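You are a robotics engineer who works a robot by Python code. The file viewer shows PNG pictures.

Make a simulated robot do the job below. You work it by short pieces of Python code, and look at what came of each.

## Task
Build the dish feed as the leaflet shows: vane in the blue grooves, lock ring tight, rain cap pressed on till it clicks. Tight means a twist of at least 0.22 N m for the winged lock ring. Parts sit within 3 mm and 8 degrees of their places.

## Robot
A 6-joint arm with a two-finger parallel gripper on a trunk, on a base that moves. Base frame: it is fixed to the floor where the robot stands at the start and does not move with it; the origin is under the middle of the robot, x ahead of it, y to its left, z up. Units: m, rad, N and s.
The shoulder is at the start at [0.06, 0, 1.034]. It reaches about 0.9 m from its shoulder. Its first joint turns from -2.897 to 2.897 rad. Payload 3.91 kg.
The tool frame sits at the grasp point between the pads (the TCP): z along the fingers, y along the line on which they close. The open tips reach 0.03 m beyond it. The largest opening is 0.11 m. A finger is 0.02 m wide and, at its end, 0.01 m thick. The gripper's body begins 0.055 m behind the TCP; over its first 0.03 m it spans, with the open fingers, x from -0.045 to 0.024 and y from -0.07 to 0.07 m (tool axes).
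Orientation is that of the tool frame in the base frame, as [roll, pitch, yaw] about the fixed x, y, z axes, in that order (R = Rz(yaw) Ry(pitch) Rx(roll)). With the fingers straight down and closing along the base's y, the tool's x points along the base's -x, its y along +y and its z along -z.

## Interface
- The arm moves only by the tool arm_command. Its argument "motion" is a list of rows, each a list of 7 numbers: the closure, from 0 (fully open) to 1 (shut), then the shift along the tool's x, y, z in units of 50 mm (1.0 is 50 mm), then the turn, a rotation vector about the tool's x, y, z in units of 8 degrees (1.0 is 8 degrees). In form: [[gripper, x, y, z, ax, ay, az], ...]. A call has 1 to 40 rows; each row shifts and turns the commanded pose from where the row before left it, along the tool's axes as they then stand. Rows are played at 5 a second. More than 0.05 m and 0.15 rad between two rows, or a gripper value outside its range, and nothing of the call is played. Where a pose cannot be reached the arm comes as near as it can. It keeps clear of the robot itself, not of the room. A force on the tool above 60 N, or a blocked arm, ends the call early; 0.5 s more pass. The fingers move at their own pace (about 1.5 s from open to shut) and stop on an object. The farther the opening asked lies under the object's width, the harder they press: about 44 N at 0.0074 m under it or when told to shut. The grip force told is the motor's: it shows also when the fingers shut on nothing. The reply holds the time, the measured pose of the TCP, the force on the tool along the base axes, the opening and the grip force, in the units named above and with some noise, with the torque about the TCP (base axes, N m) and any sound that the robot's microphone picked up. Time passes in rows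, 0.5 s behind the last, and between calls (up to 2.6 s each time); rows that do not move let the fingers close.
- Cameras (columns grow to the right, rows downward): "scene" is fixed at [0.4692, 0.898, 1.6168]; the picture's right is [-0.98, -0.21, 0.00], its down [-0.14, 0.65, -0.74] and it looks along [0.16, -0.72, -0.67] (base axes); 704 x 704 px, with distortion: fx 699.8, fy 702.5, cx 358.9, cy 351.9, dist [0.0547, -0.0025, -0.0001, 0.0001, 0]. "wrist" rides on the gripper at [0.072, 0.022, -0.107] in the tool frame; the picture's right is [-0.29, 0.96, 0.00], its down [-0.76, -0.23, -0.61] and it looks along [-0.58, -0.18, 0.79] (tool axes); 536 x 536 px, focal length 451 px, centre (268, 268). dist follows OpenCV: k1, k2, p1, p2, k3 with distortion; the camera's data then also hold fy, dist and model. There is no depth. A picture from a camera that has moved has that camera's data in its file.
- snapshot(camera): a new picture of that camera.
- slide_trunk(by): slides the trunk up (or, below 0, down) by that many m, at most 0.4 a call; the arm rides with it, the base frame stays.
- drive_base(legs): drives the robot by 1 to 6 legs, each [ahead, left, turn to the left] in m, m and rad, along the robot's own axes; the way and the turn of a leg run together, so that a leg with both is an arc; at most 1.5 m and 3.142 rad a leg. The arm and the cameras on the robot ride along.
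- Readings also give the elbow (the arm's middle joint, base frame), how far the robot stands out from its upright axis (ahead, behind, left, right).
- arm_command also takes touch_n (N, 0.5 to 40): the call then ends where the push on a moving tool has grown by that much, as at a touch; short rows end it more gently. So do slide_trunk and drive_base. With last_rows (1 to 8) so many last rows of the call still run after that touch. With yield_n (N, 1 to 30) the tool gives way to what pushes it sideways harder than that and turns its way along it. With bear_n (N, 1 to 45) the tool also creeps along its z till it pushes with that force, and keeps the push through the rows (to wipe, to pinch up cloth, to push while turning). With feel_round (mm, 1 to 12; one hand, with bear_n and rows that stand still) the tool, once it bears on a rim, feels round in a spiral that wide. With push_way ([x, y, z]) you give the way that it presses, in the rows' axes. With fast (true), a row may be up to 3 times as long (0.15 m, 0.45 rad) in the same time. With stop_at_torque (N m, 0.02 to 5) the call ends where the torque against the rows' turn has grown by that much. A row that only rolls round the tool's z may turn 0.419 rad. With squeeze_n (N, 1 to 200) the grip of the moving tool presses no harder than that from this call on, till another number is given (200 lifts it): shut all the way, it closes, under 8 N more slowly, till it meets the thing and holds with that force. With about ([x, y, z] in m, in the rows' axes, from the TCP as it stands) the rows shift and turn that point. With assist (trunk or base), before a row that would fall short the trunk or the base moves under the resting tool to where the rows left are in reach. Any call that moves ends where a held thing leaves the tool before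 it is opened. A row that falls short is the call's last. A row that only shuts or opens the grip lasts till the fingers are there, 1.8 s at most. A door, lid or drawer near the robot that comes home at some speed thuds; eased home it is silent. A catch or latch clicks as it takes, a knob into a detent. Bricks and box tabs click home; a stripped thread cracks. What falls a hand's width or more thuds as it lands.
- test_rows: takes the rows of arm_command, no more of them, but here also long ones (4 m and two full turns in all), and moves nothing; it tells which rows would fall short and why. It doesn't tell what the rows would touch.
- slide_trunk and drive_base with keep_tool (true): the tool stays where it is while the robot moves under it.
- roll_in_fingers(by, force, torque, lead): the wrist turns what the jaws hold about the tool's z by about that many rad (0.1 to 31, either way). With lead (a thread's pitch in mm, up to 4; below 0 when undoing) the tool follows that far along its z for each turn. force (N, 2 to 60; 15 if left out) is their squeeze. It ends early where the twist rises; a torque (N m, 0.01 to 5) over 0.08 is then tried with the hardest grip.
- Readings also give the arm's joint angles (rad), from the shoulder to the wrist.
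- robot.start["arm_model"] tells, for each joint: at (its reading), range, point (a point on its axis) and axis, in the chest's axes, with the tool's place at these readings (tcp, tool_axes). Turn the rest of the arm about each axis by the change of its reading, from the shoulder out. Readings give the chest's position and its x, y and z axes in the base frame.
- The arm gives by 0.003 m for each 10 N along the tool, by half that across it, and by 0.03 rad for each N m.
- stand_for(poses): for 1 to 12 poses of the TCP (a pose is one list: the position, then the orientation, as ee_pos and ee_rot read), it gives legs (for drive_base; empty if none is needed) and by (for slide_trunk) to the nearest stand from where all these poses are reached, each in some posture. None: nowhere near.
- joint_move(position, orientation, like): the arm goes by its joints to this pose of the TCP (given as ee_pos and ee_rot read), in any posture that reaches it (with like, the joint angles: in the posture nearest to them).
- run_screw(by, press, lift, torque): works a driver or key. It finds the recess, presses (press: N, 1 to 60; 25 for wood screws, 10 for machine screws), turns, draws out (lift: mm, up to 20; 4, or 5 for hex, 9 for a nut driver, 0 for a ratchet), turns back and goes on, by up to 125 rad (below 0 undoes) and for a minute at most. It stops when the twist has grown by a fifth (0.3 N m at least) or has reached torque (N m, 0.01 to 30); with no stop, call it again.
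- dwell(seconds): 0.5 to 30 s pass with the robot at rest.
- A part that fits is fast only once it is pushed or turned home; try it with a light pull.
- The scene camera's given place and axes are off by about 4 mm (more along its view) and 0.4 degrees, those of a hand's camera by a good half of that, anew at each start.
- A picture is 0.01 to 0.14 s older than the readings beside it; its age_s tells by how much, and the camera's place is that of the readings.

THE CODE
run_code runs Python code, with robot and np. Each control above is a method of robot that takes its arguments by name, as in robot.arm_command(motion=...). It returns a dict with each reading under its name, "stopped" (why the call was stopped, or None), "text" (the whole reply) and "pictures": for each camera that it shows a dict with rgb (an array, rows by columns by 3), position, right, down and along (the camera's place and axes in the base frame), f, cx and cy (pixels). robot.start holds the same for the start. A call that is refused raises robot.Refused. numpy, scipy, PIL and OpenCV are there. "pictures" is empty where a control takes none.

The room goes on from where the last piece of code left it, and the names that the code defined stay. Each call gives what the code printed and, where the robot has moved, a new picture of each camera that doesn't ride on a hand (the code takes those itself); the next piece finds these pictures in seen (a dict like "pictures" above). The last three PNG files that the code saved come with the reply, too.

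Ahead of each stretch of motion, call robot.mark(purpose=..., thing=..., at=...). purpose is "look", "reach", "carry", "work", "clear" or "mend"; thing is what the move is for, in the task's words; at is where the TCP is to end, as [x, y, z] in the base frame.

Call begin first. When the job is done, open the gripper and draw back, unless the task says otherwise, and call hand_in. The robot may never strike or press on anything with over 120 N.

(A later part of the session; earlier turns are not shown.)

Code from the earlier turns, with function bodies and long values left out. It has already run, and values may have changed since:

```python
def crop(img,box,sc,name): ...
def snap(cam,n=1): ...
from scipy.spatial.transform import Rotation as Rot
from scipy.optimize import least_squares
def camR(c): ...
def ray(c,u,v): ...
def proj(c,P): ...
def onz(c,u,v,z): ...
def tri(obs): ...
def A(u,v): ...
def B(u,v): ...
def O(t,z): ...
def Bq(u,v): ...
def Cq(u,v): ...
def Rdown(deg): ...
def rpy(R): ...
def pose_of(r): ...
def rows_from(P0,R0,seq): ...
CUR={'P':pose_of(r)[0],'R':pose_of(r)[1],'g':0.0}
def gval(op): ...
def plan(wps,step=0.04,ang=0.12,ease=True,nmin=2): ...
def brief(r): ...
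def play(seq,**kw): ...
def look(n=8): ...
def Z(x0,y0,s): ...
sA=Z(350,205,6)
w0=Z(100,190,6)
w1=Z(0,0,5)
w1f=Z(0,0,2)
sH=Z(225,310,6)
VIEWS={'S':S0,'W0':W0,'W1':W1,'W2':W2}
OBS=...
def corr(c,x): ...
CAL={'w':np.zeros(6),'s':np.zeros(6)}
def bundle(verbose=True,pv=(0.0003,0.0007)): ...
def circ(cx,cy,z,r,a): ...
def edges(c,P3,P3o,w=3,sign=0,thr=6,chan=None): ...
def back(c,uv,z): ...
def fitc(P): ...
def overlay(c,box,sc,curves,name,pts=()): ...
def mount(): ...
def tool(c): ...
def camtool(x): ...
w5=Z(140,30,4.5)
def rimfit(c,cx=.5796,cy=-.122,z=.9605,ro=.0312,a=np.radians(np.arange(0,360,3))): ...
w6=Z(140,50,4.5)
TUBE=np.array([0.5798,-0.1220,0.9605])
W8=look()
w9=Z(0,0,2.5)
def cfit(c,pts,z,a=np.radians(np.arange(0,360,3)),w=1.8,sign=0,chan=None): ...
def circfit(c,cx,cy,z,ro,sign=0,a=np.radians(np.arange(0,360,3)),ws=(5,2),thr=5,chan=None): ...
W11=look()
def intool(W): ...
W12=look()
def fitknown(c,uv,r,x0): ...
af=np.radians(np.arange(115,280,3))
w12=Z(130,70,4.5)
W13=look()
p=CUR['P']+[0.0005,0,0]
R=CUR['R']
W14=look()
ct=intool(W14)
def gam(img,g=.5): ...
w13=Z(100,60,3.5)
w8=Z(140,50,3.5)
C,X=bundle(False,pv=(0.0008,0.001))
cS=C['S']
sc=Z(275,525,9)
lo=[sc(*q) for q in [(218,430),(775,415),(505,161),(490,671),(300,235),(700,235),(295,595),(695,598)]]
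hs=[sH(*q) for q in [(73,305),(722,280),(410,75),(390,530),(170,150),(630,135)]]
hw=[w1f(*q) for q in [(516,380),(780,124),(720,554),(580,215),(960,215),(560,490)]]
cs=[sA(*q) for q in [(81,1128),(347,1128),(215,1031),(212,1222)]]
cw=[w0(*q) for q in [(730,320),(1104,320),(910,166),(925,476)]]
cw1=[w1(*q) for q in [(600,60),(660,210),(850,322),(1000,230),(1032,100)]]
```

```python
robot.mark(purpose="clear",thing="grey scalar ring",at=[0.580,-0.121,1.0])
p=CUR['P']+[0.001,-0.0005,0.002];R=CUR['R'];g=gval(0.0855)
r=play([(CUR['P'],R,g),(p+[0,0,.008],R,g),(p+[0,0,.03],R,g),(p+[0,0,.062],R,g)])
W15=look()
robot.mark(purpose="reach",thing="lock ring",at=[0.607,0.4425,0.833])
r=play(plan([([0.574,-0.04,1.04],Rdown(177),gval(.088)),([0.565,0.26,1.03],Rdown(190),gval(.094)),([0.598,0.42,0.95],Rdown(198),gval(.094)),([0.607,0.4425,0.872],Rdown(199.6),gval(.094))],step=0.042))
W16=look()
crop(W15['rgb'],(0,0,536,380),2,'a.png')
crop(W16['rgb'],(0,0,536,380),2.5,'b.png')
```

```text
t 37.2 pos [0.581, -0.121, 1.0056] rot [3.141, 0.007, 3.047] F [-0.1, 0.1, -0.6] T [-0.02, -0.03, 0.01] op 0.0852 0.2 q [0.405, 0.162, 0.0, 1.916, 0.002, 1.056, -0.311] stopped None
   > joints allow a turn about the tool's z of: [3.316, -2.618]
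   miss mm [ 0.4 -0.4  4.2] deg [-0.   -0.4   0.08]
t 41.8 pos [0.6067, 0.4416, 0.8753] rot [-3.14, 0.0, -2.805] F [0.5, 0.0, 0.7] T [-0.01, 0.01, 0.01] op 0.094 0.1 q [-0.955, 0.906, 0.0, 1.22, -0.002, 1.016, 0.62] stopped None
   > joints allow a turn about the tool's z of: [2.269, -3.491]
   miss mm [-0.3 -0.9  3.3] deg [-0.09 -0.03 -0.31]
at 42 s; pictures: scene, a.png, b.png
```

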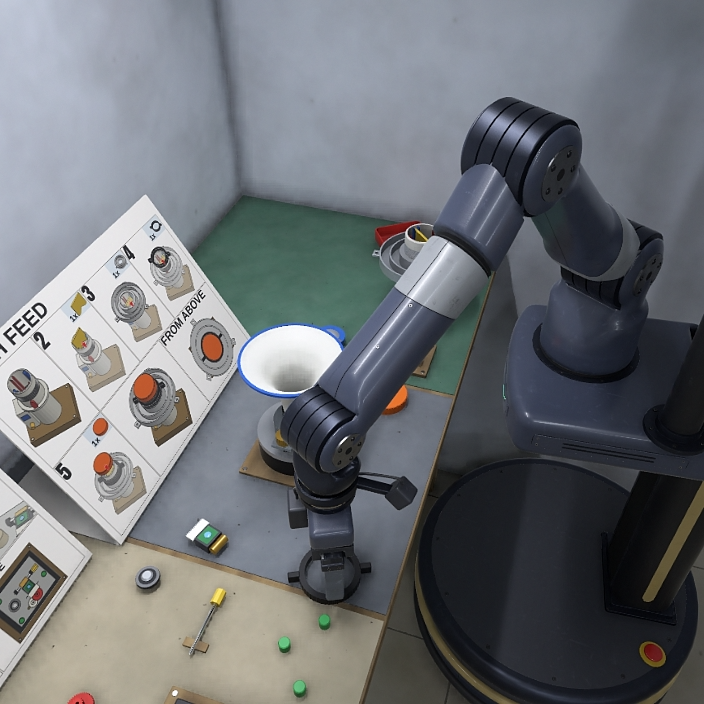

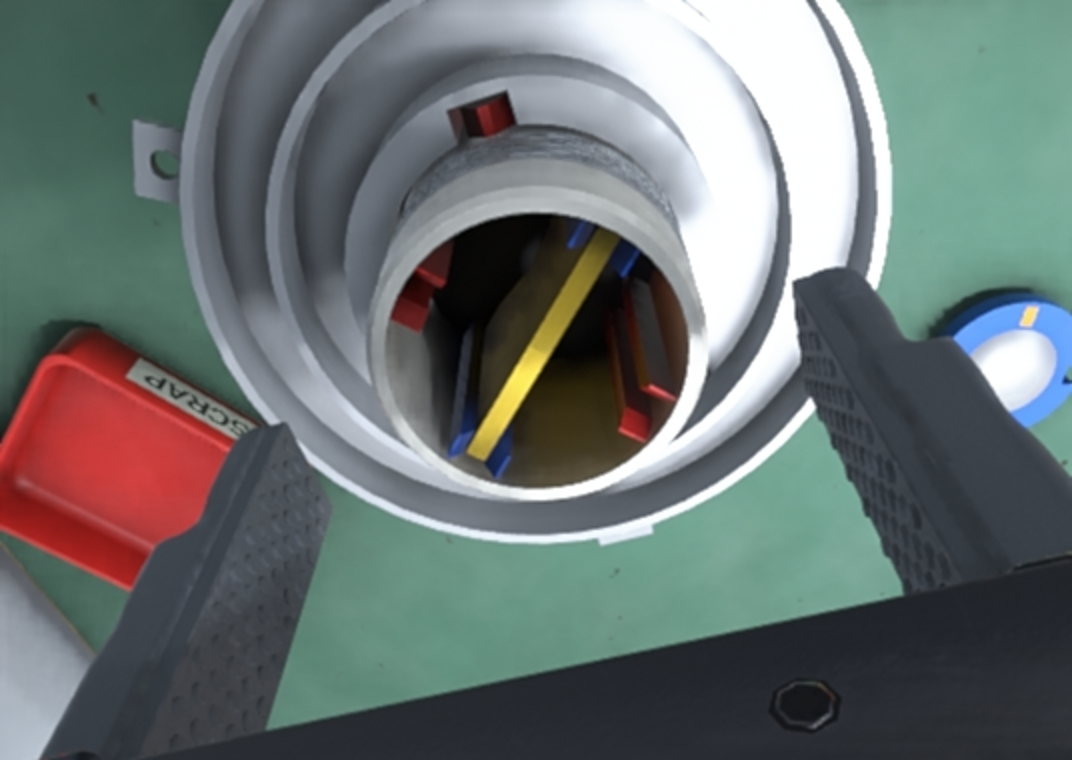

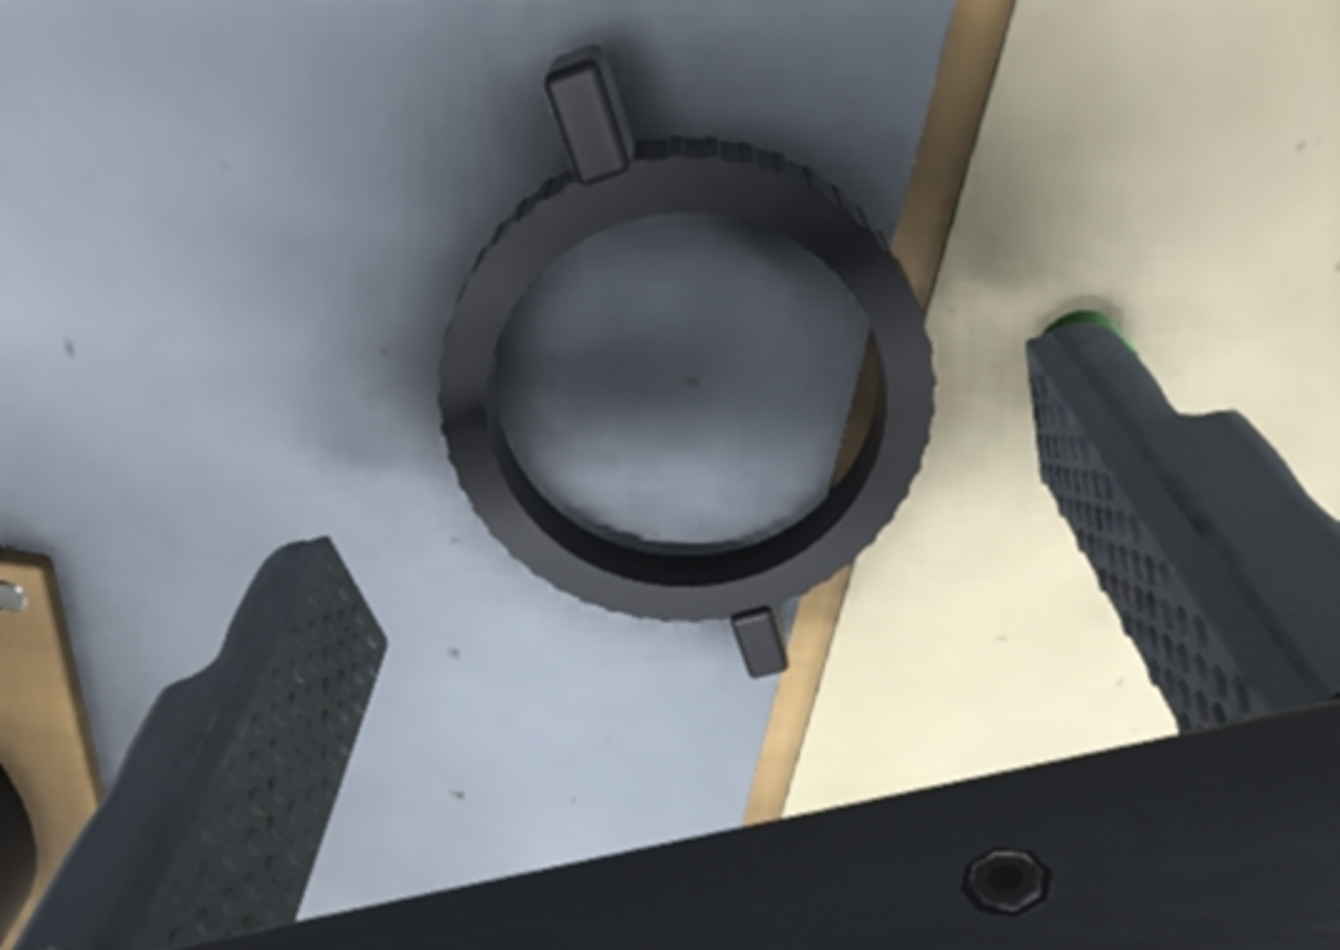

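```python
CUR['P']=CUR['P']+[0,0,0.0033]
ct=intool(W15); P15,R15=tool(W15)
a_=np.radians(np.arange(0,360,3))
t=circfit(ct,0,0,.045,.0311,0,ws=(5,2)); e=edges(ct,circ(*t[0],t[1],a_),circ(*t[0],.04,a_),2,0,3); print('rim',fitknown(ct,e,.0311,t[0]))
pts=[w1f(*q) for q in [(181,170),(228,8),(890,170),(840,8),(530,543),(700,510),(260,410)]]
e=cfit(ct,pts,.086); print('outer ring top',fitknown(ct,e,.0758,[0,0,.086]))
ct=intool(W11); pts=[w9(*q) for q in [(65,350),(1286,360),(195,8),(1125,8),(200,700),(480,878)]]; e=cfit(ct,pts,.022); print('outer ring top at pickup',fitknown(ct,e,.0758,[0,0,.022]))
ct=intool(W16); P16,R16=tool(W16); c16=corr(W16,CAL['w']); print(P16)
print(tri([(c16,*w9(692,381)),(cS,*sc(504,460))]),tri([(c16,*w9(457,795)),(cS,*sc(190,120))]))
li=cfit(ct,[w9(*q) for q in [(486,410),(690,586),(886,400),(690,212),(540,530),(830,535)]],.063)
lb=[w9(*q) for q in [(497,410),(520,475),(580,527),(690,555),(790,527),(829,490)]]
for z in (.061,.063,.065): print(z,fitc(back(ct,li,z)))
print('bottom',fitc(back(ct,lb,P16[2]-.8)))
print('outer',fitc(back(ct,[w9(*q) for q in [(439,400),(690,621),(936,380),(690,157),(500,545),(880,535)]],.063)))
print('wings',back(ct,[w9(*q) for q in [(547,78),(596,62),(752,678),(787,668)]],.062))
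print('green',[R16.T@(onz(cS,324,620,z)-P16) for z in (.808,.812)], onz(ct,*w9(1083,311),.075))
```

```text
rim (array([ 0.001 , -0.0005,  0.0441]), np.float64(0.081))
outer ring top (array([ 0.002 , -0.0005,  0.0857]), np.float64(0.14))
outer ring top at pickup (array([ 0.0002, -0.002 ,  0.0243]), np.float64(0.062))
[0.608  0.4407 0.8751]
(array([0.6071, 0.4437, 0.802 ]), [array([ 1.5, -3.4]), array([-0.9, -0.8])]) (array([0.6605, 0.4139, 0.8399]), [array([ 18.6, -14.9]), array([-1.6, -7.8])])
0.061 (array([-0.0025,  0.0009,  0.0318]), np.float64(0.04274380823848789))
0.063 (array([-0.0034,  0.0007,  0.0322]), np.float64(0.04329602902211627))
0.065 (array([-0.0043,  0.0004,  0.0325]), np.float64(0.04384935335646073))
bottom (array([-0.004 , -0.    ,  0.0322]), np.float64(0.08383349207074023))
outer (array([-0.0034,  0.0007,  0.0398]), np.float64(0.07306500091263171))
wings [[ 0.0498 -0.0032  0.062 ]
 [ 0.0497  0.0037  0.062 ]
 [-0.0569 -0.0022  0.062 ]
 [-0.0564  0.0047  0.062 ]]
green [array([-0.0124,  0.0647,  0.0669]), array([-0.0125,  0.0667,  0.0629])] [-0.0091  0.0663  0.075 ]
at 42 s; pictures: none, as the robot has not moved
```

```python
R=Rdown(200.0); p=CUR['P']+CUR['R']@np.array([-0.0032,0.0010,0]); 
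p1=p.copy();p1[2]=0.852; p2=p.copy(); p2[2]=0.8325
seq=plan([(p1,R,gval(.088)),(p2,R,gval(.088))],step=0.012)+[(p2,R,gval(.088)),(p2,R,1.0)]
r=play(seq,squeeze_n=40)
W17=look(); ct=intool(W17)
for z in (.019,.02,.021): print(circfit(ct,0,0,z,.032,0,ws=(4,2),thr=2))
crop(W17['rgb'],(0,0,536,380),2.5,'b.png')
```

```text
t 43.9 pos [0.609, 0.4426, 0.8322] rot [3.138, -0.002, -2.796] F [1.7, 1.1, 2.2] T [0.05, 0.07, -0.05] op 0.0754 43.6 q [-0.951, 0.986, 0.0, 1.216, 0.005, 0.939, 0.606] stopped None
   > mean force: [0.36, -0.16, 1.84]
   > joints allow a turn about the tool's z of: [2.269, -3.491]
   miss mm [-0.7 -1.9 -0.3] deg [ 0.15  0.18 -0.2 ]
(array([ 0.0006, -0.    ,  0.019 ]), np.float64(0.03181), np.float64(0.047), 100)
(array([ 0.0001, -0.0002,  0.02  ]), np.float64(0.03207), np.float64(0.045), 100)
(array([-0.0005, -0.0004,  0.021 ]), np.float64(0.03232), np.float64(0.054), 100)
at 44 s; pictures: scene, b.png
```

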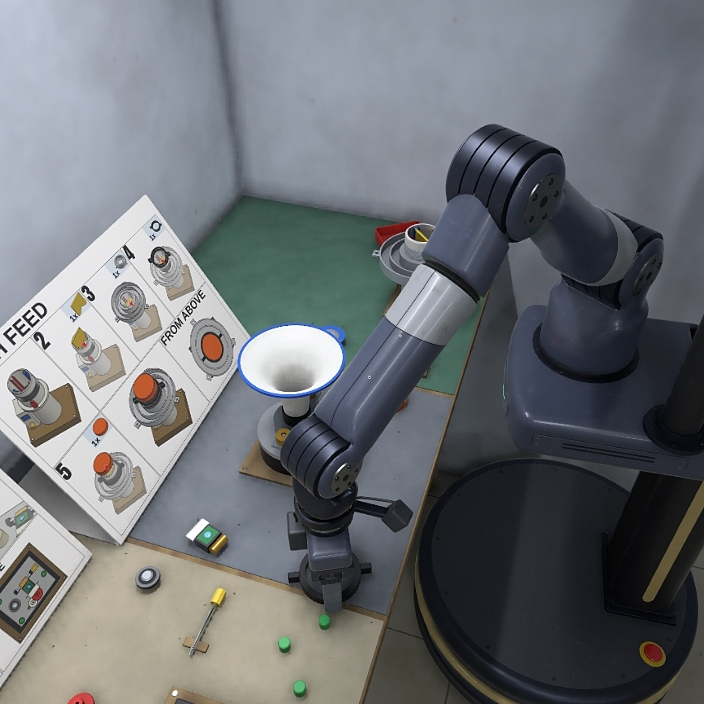

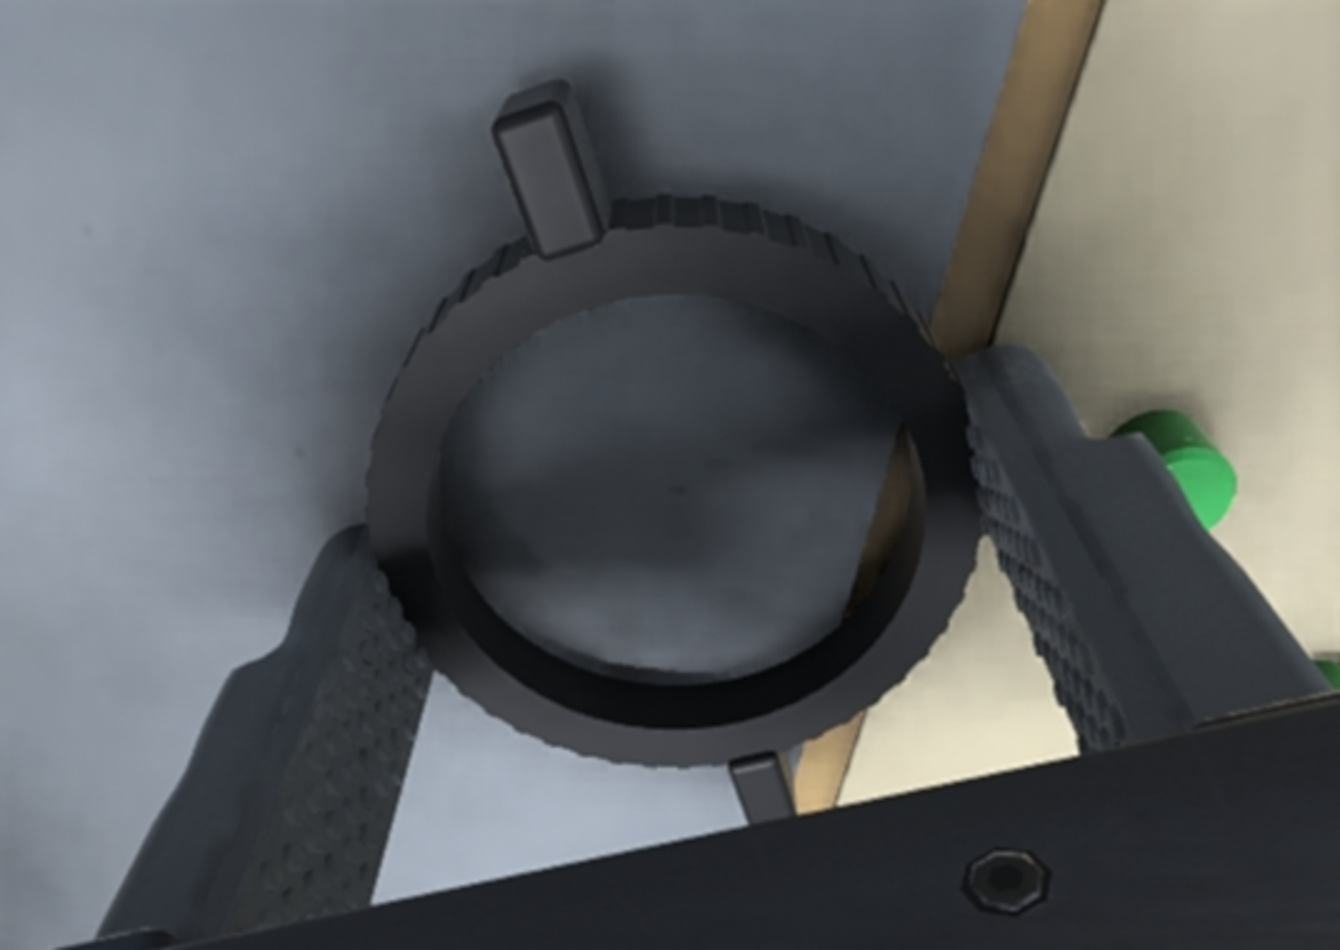

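```python
robot.mark(purpose="carry",thing="lock ring",at=[0.580,-0.122,1.002])
p=CUR['P']
r=play(plan([(p+[-.001,0,0.035],Rdown(200),1),([0.59,0.41,0.98],Rdown(215),1),([0.56,0.26,1.045],Rdown(243),1),([0.574,-0.05,1.035],Rdown(302),1),([0.5802,-0.1210,1.002],Rdown(315),1)],step=0.038))
W18=look(); P18,R18=tool(W18); print(P18,np.degrees(Rot.from_matrix(R18@CUR['R'].T).as_rotvec()))
crop(W18['rgb'],(130,20,410,330),4,'b.png')
```

```text
t 49.3 pos [0.5809, -0.1199, 1.0007] rot [-3.14, 0.0, -0.785] F [-1.2, -0.1, -1.0] T [0.08, 0.0, 0.0] op 0.0754 43.9 q [0.407, 0.169, 0.0, 1.918, 0.003, 1.052, -2.761] stopped None
   > joints allow a turn about the tool's z of: [5.76, -0.175]
   miss mm [ 0.7  1.1 -1.3] deg [ 0.06 -0.06  0.02]
[ 0.5812 -0.1204  1.0016] [ 0.1159 -0.0625  0.0338]
at 49 s; pictures: scene, b.png
```

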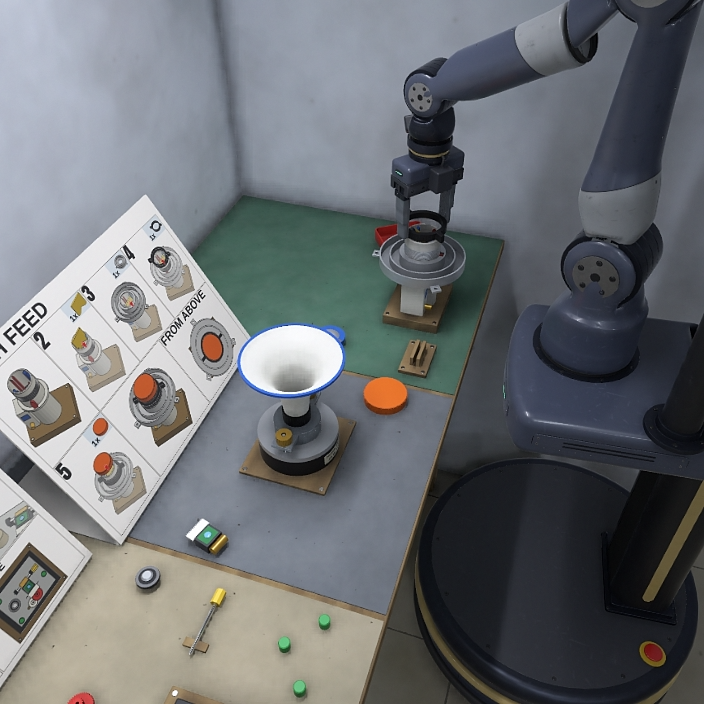

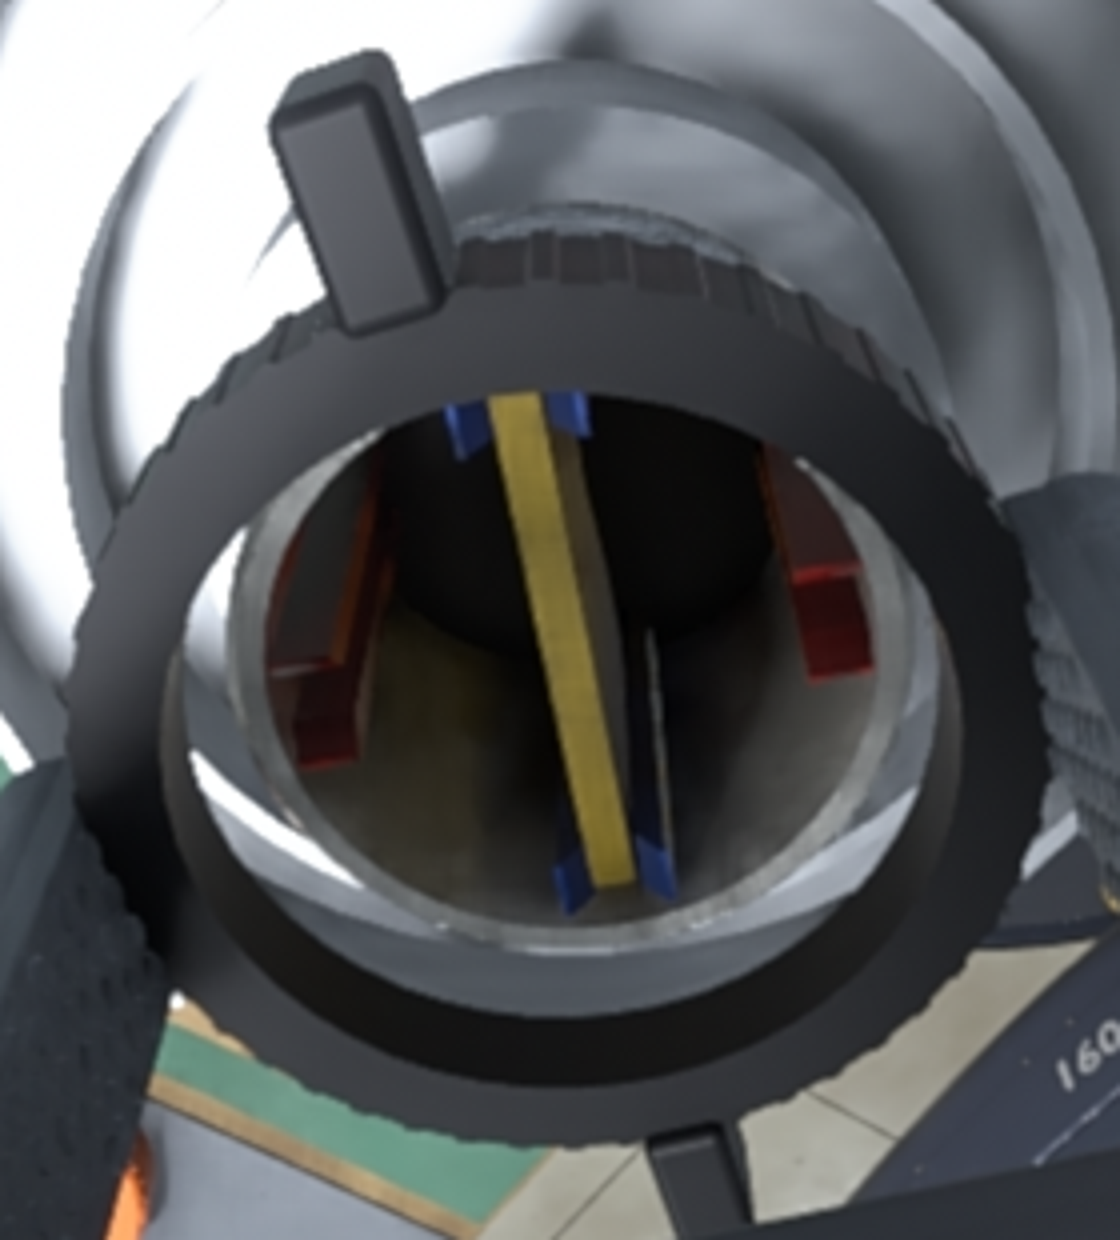

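```python
ct=intool(W18); w18=Z(130,20,4)
rb=[w18(*q) for q in [(458,461),(593,436),(791,576),(808,682),(333,660),(359,759)]]
for z in (.040,.041,.042):
    q=back(ct,rb,z); print(z,q[2:].mean(0),np.linalg.norm(q[2]+q[3]-q[4]-q[5])/2,q[:2].mean(0))
e=[w18(*q) for q in [(246,535),(228,640),(250,750),(305,835),(362,886),(580,954),(770,897),(870,800),(911,680),(895,555)]]
print('tube',fitknown(ct,e,.0311,[0,0,.04]),fitc(back(ct,e,.041)))
e2=edges(ct,circ(0,0,.030,.032,af),circ(0,0,.030,.034,af),4,-1,5); print('bore bottom',fitknown(ct,e2,.032,[0,0,.03]))
e3=edges(ct,circ(0,0,.020,.032,a_),circ(0,0,.020,.034,a_),2,0,3); print('bore top',fitknown(ct,e3,.032,[0,0,.02]))
def fit5(c,uv,r,x0):
    rays=np.array([ray(c,*q) for q in uv])
    def f(x):
        n=np.array([x[3],x[4],1.]);n/=np.linalg.norm(n)
        P=c['position']+rays*(((x[:3]-c['position'])@n)/(rays@n))[:,None]
        return (np.linalg.norm(P-x[:3],axis=1)-r)*1e3
    s=least_squares(f,list(x0)+[0,0],loss='cauchy',f_scale=.1,x_scale=[1e-3]*3+[.02]*2); return s.x[:3],np.degrees(s.x[3:]),np.median(np.abs(s.fun))
print(fit5(ct,e3,.032,[0,0,.02]))
c17=intool(W17); print(fit5(c17,edges(c17,circ(0,0,.020,.032,a_),circ(0,0,.020,.034,a_),2,0,3),.032,[0,0,.02]))
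print('wing now',w18(272,127),w18(648,1142),'before',w9(493,127),w9(729,764))
```

```text
0.04 [-0.0001  0.0006  0.04  ] 0.04146826481135953 [0.0205 0.0029 0.04  ]
0.041 [-0.0006  0.0004  0.041 ] 0.04175207602715008 [0.0201 0.0028 0.041 ]
0.042 [-0.0011  0.0003  0.042 ] 0.042035887242940606 [0.0198 0.0026 0.042 ]
tube (array([-0.0011,  0.0007,  0.0409]), np.float64(0.155)) (array([-0.0014,  0.0004,  0.0309]), np.float64(0.195384743687934))
bore bottom (array([ 0.0006, -0.0001,  0.0297]), np.float64(0.03))
bore top (array([ 0.0003, -0.0001,  0.0195]), np.float64(0.071))
(array([ 0.0004, -0.0001,  0.0192]), array([0.4715, 0.0427]), np.float64(0.0506437659297046))
(array([ 0.0003, -0.    ,  0.0196]), array([ 0.2622, -0.4076]), np.float64(0.04319834486423563))
wing now (197.5, 51.25) (291.5, 305.0) before (196.7, 50.3) (291.1, 305.1)
at 49 s; pictures: none, as the robot has not moved
```

```python
robot.mark(purpose="carry",thing="lock ring",at=[0.580,-0.121,0.960])
R=CUR['R']; p1=CUR['P']+R@np.array([-0.0010,0.0005,0.004])
seq=[(p1,R,1)]+[(p1+np.array([0,0,-0.003*i]),R,1) for i in range(1,15)]
r=play(seq,touch_n=5)
W19=look(); S19=snap('scene',6); print(tool(W19)[0])
crop(W19['rgb'],(100,20,440,380),3.3,'b.png'); crop(S19['rgb'],(370,190,480,310),8,'a.png')
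```

```text
t 52.6 pos [0.5797, -0.1203, 0.9626] rot [-3.14, 0.0, -0.785] F [-0.1, 0.1, 0.8] T [-0.05, 0.04, 0.03] op 0.0754 44.1 q [0.405, 0.243, 0.0, 1.977, 0.002, 0.922, -2.761] stopped stopped in row 14: the force on the tool changed by as much as was asked; the commanded pose now lies on the row's line, as far along as the tool got
   > joints allow a turn about the tool's z of: [5.76, -0.175]
   > stopped in row 14: the force on the tool changed by as much as was asked; the commanded pose now lies on the row's line, as far along as the tool got
   miss mm [0.6 0.3 6.6] deg [ 0.06 -0.06  0.02]
[ 0.5788 -0.12    0.9637]
at 53 s; pictures: scene, b.png, a.png
```

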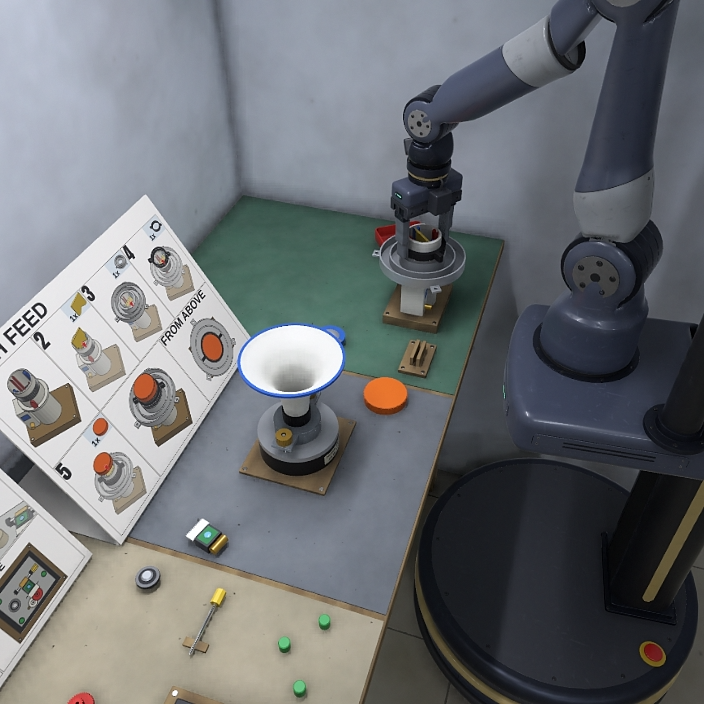

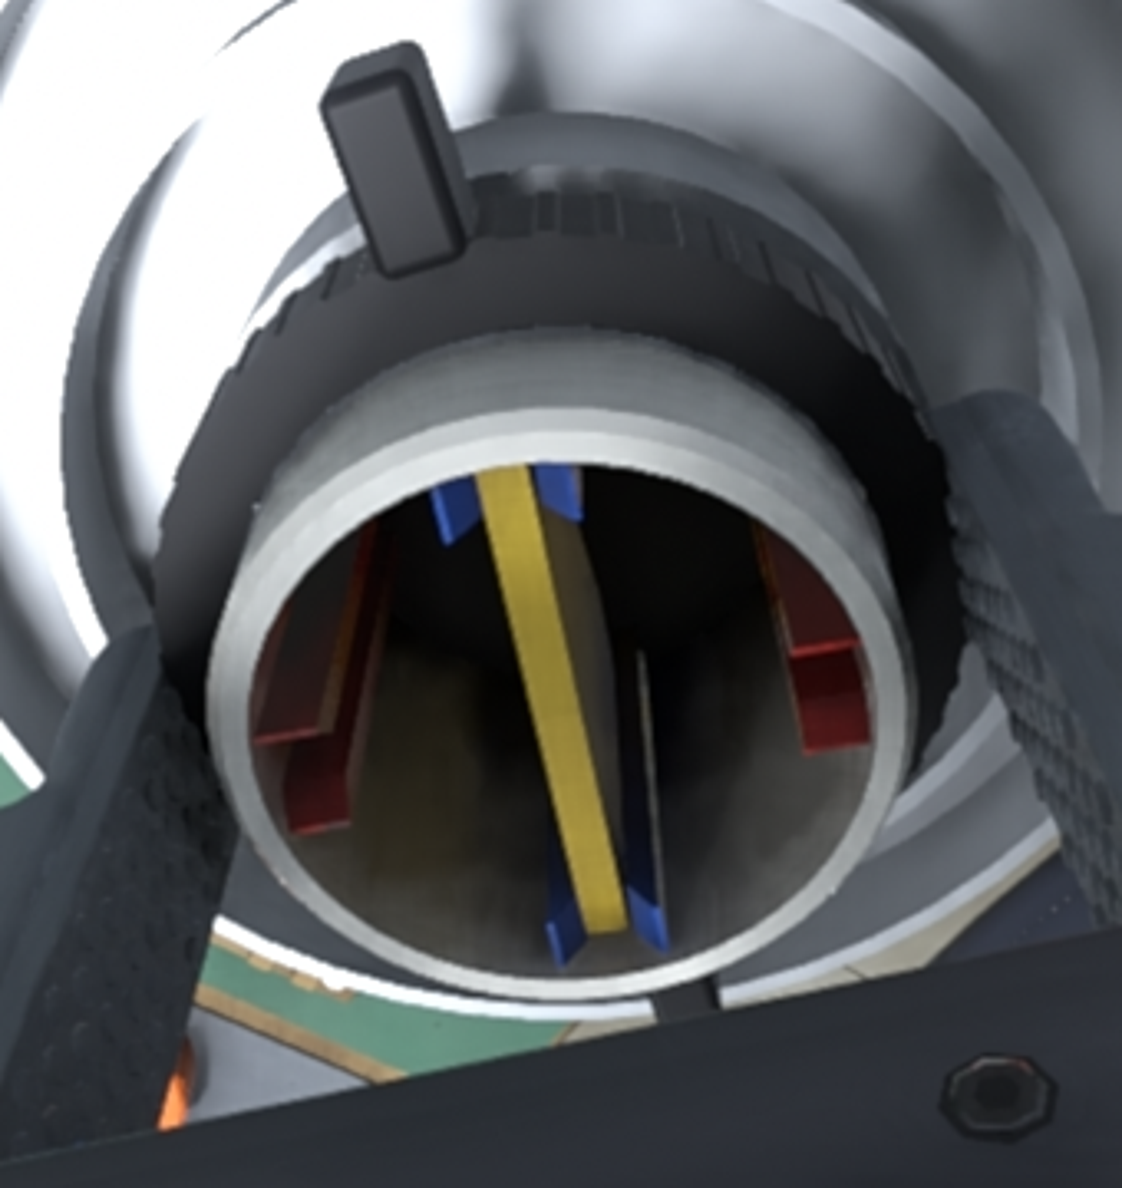

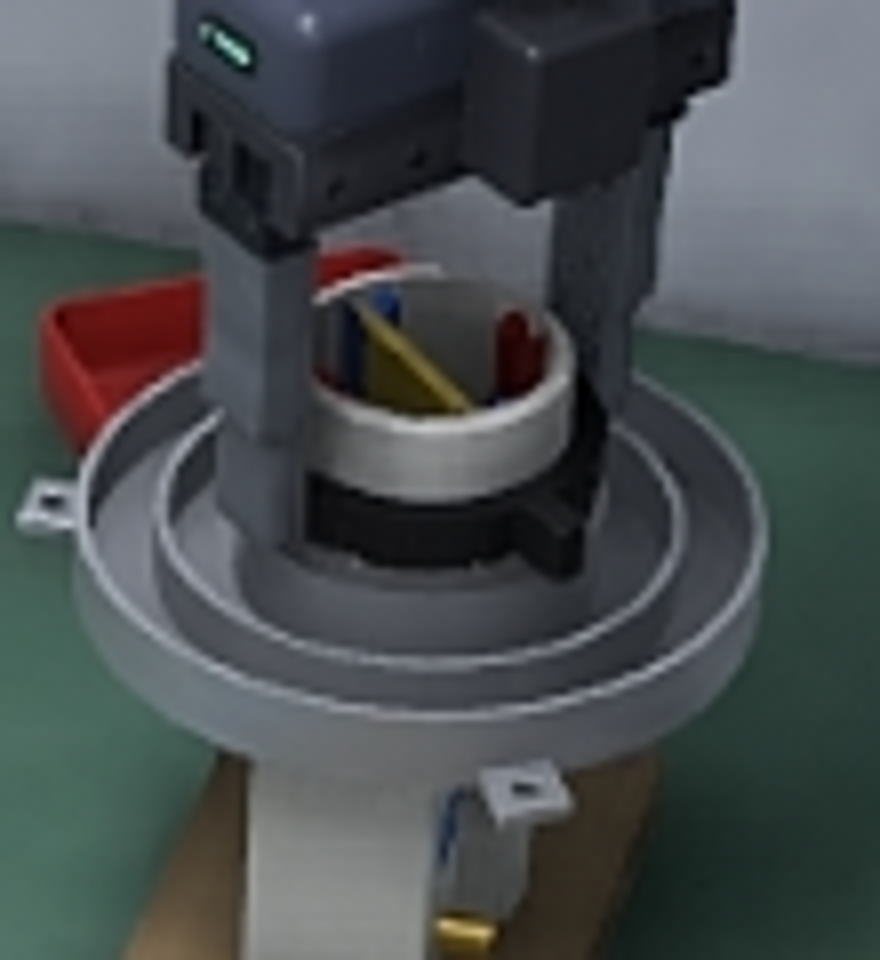

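```python
CUR['P']=np.array([CUR['P'][0],CUR['P'][1],0.963])
def state(W):
    ct=intool(W); P,R=tool(W); z0=P[2]-0.9605
    t=circfit(ct,0,0,z0+.0015,.0281,1,ws=(6,2),thr=3); e=edges(ct,circ(*t[0],t[1],a_),circ(*t[0],.04,a_),2,1,3)
    return fitknown(ct,e,.0281,t[0])
print(state(W19))
def turn(steps,g=1.0,**kw):
    seq=[];R=CUR['R']
    for s in steps:
        R=R@Rot.from_rotvec([0,0,s]).as_matrix(); seq.append((CUR['P'],R,g))
    rows=[[g,0,0,0,0,0,float(s/np.radians(8))] for s in steps]
    r=robot.arm_command(motion=rows,**kw); CUR.update(R=R,g=g,r=r); brief(r); return r
robot.mark(purpose="work",thing="lock ring",at=[0.580,-0.121,0.957])
r=turn([0.15,0.25]+[0.3]*9,bear_n=4,stop_at_torque=0.3)
W20=look(); print(state(W20))
crop(W20['rgb'],(100,20,440,380),3.3,'b.png')
```

```text
(array([-0.0013, -0.0006,  0.0039]), np.float64(0.057))
t 55.4 pos [0.5802, -0.1209, 0.9612] rot [-3.141, 0.002, 2.398] F [2.1, -2.7, 2.9] T [0.08, 0.02, 0.03] op 0.0754 43.9 q [0.405, 0.248, 0.0, 1.976, -0.002, 0.916, 0.342] stopped None
   > joints allow a turn about the tool's z of: [2.618, -3.316]
(array([-0.0013, -0.0006,  0.0029]), np.float64(0.046))
at 55 s; pictures: scene, b.png
```

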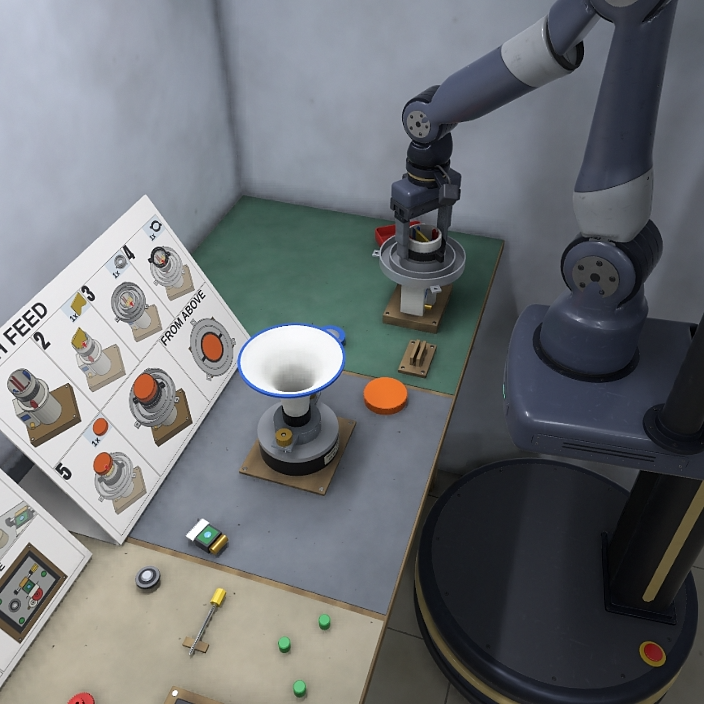

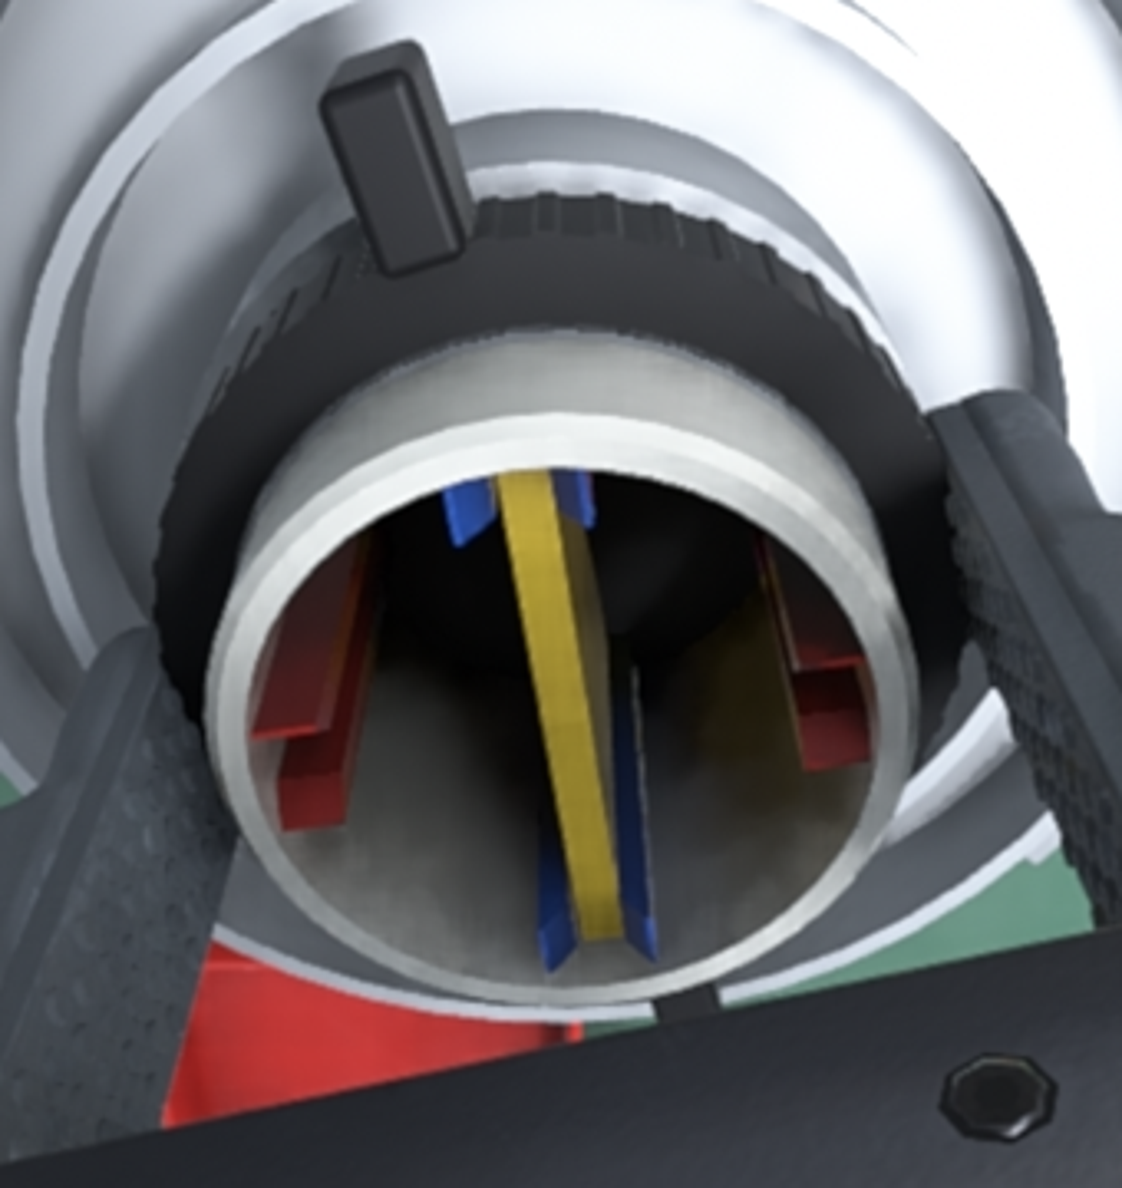

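```python
def hubz(W,z0):
    ct=intool(W); ah=np.radians(np.arange(15,60,2)); e=edges(ct,circ(.0003,-.0001,z0,.04055,ah),circ(.0003,-.0001,z0,.045,ah),3,-1,3)
    zs=np.arange(.025,.045,.0001); err=[np.median(np.abs(np.linalg.norm(back(ct,e,z)[:,:2]-[.0003,-.0001],axis=1)-.04055)) for z in zs]; return zs[np.argmin(err)],len(e)
print('hub top in tool',hubz(W20,.035))
r=turn([0.2]+[0.3]*7+[0.2],bear_n=4,stop_at_torque=0.3)
W21=look(); print(state(W21),hubz(W21,.035))
S21=snap('scene',6)
crop(W21['rgb'],(100,20,440,380),3.3,'b.png'); crop(S21['rgb'],(370,190,480,310),8,'a.png')
```

```text
hub top in tool (np.float64(0.03659999999999993), 23)
t 57.7 pos [0.5788, -0.1209, 0.9604] rot [-3.141, 0.001, -0.104] F [-1.2, 0.6, 4.4] T [0.0, 0.01, 0.07] op 0.0754 43.8 q [0.407, 0.248, 0.0, 1.979, 0.002, 0.916, 2.84] stopped None
   > joints allow a turn about the tool's z of: [0.175, -5.76]
(array([-0.0013, -0.0006,  0.0021]), np.float64(0.054)) (np.float64(0.03299999999999995), 8)
at 58 s; pictures: scene, b.png, a.png
```

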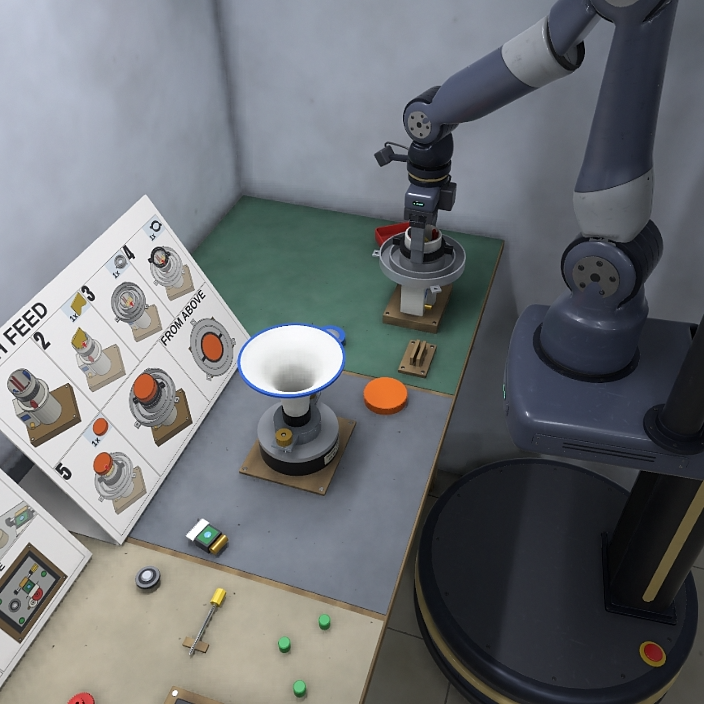

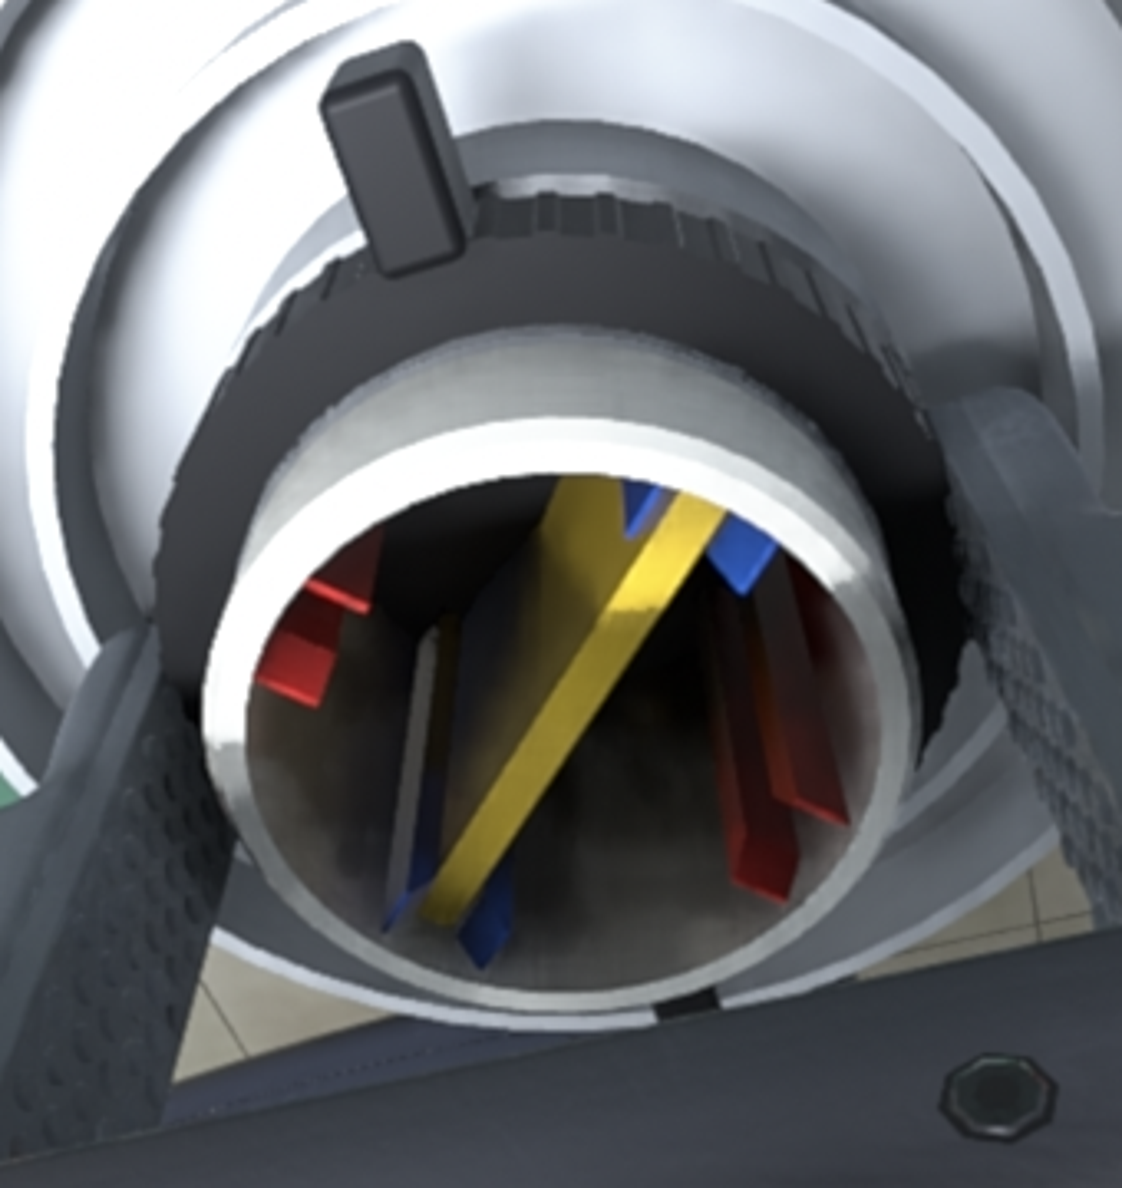

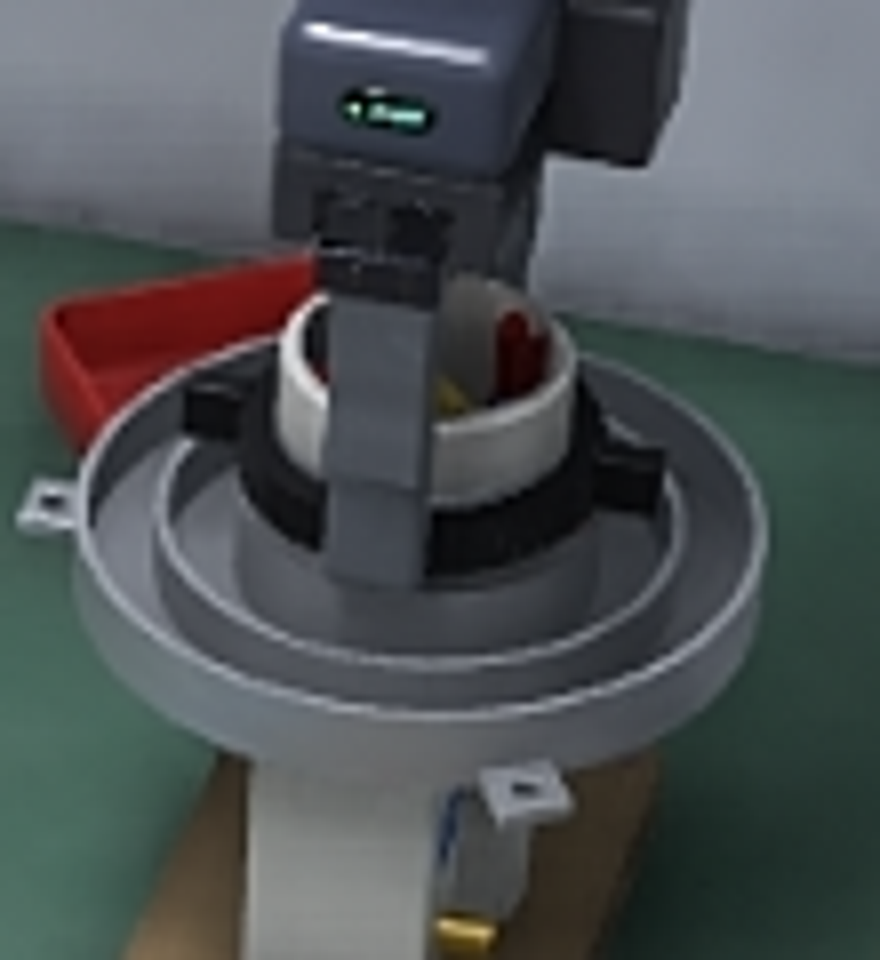

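```python
U=np.radians(8)
def regrip(back_rad,net_up,sq):
    g=gval(.088); rem=back_rad-4*0.12; n=int(np.ceil(rem/0.415))
    rows=[[g,0,0,0,0,0,0]]+[[g,0,0,-0.008/.05,0,0,-.12/U]]*2+[[g,0,0,0,0,0,-rem/n/U]]*n+[[g,0,0,(0.008-net_up/2)/.05,0,0,-.12/U]]*2+[[g,0,0,0,0,0,0],[1,0,0,0,0,0,0]]
    r=robot.arm_command(motion=[[float(x) for x in w] for w in rows],squeeze_n=sq)
    CUR.update(R=CUR['R']@Rot.from_rotvec([0,0,-back_rad]).as_matrix(),g=1.0,r=r); brief(r); return r
robot.mark(purpose="work",thing="lock ring",at=[0.580,-0.121,0.961])
r=regrip(5.6,0.0025,9)
W22=look(); print(state(W22),hubz(W22,.036))
crop(W22['rgb'],(70,20,470,380),2.8,'b.png')
```

```text
t 63.0 pos [0.578, -0.1195, 0.962] rot [-3.136, 0.005, -0.782] F [-1.4, 1.8, 1.5] T [0.05, -0.02, -0.01] op 0.0767 10.9 q [0.408, 0.246, 0.0, 1.979, 0.007, 0.918, -2.77] stopped None
   > mean force: [-0.15, 0.44, 0.33]
   > joints allow a turn about the tool's z of: [5.76, -0.175]
Traceback (most recent call last):
  File "code40", line 10, in <module>
    W22=look(); print(state(W22),hubz(W22,.036))
                                 ~~~~^^^^^^^^^^
  File "code39", line 4, in hubz
    zs=np.arange(.025,.045,.0001); err=[np.median(np.abs(np.linalg.norm(back(ct,e,z)[:,:2]-[.0003,-.0001],axis=1)-.04055)) for z in zs]; return zs[np.argmin(err)],len(e)
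                                                                        ~~~~~~~~~~~~^^^^^^
IndexError: too many indices for array: array is 1-dimensional, but 2 were indexed
at 63 s; pictures: scene
```

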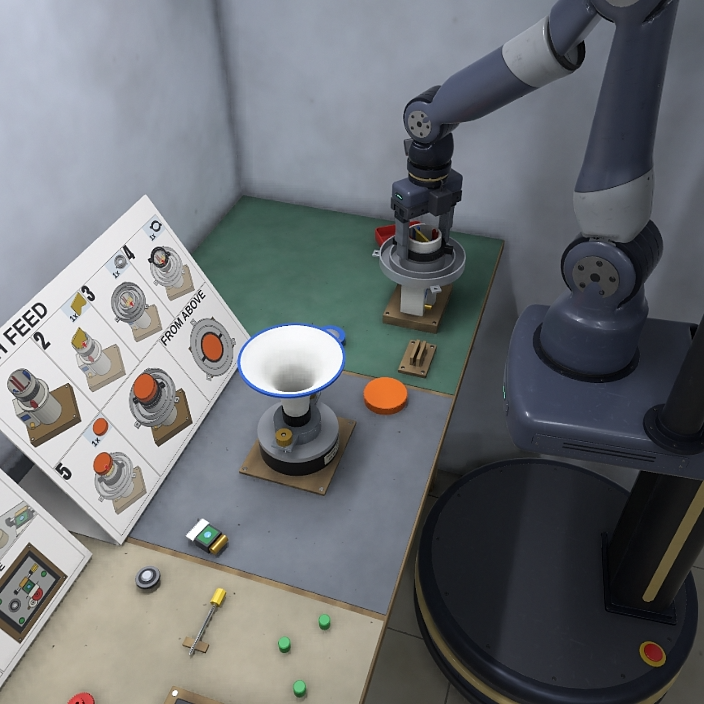

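```python
print(state(W22))
crop(W22['rgb'],(70,20,470,380),2.5,'a.png')
r=turn([0.15,0.25]+[0.3125]*16+[0.2],bear_n=2,stop_at_torque=0.2)
W23=look(); print(state(W23))
crop(W23['rgb'],(70,20,470,380),2.5,'b.png')
S23=snap('scene',6); crop(S23['rgb'],(370,190,480,310),8,'c.png')
```

```text
(array([-0.0012, -0.0007,  0.0029]), np.float64(0.08))
t 67.3 pos [0.5795, -0.1211, 0.9596] rot [3.139, 0.001, -0.105] F [-0.6, -0.3, 1.2] T [-0.03, 0.03, 0.07] op 0.0766 10.6 q [0.405, 0.251, 0.0, 1.981, -0.002, 0.911, 2.845] stopped None
   > joints allow a turn about the tool's z of: [0.175, -5.76]
(array([-0.0016, -0.0005,  0.0005]), np.float64(0.052))
at 67 s; pictures: scene, a.png, b.png, c.png
```

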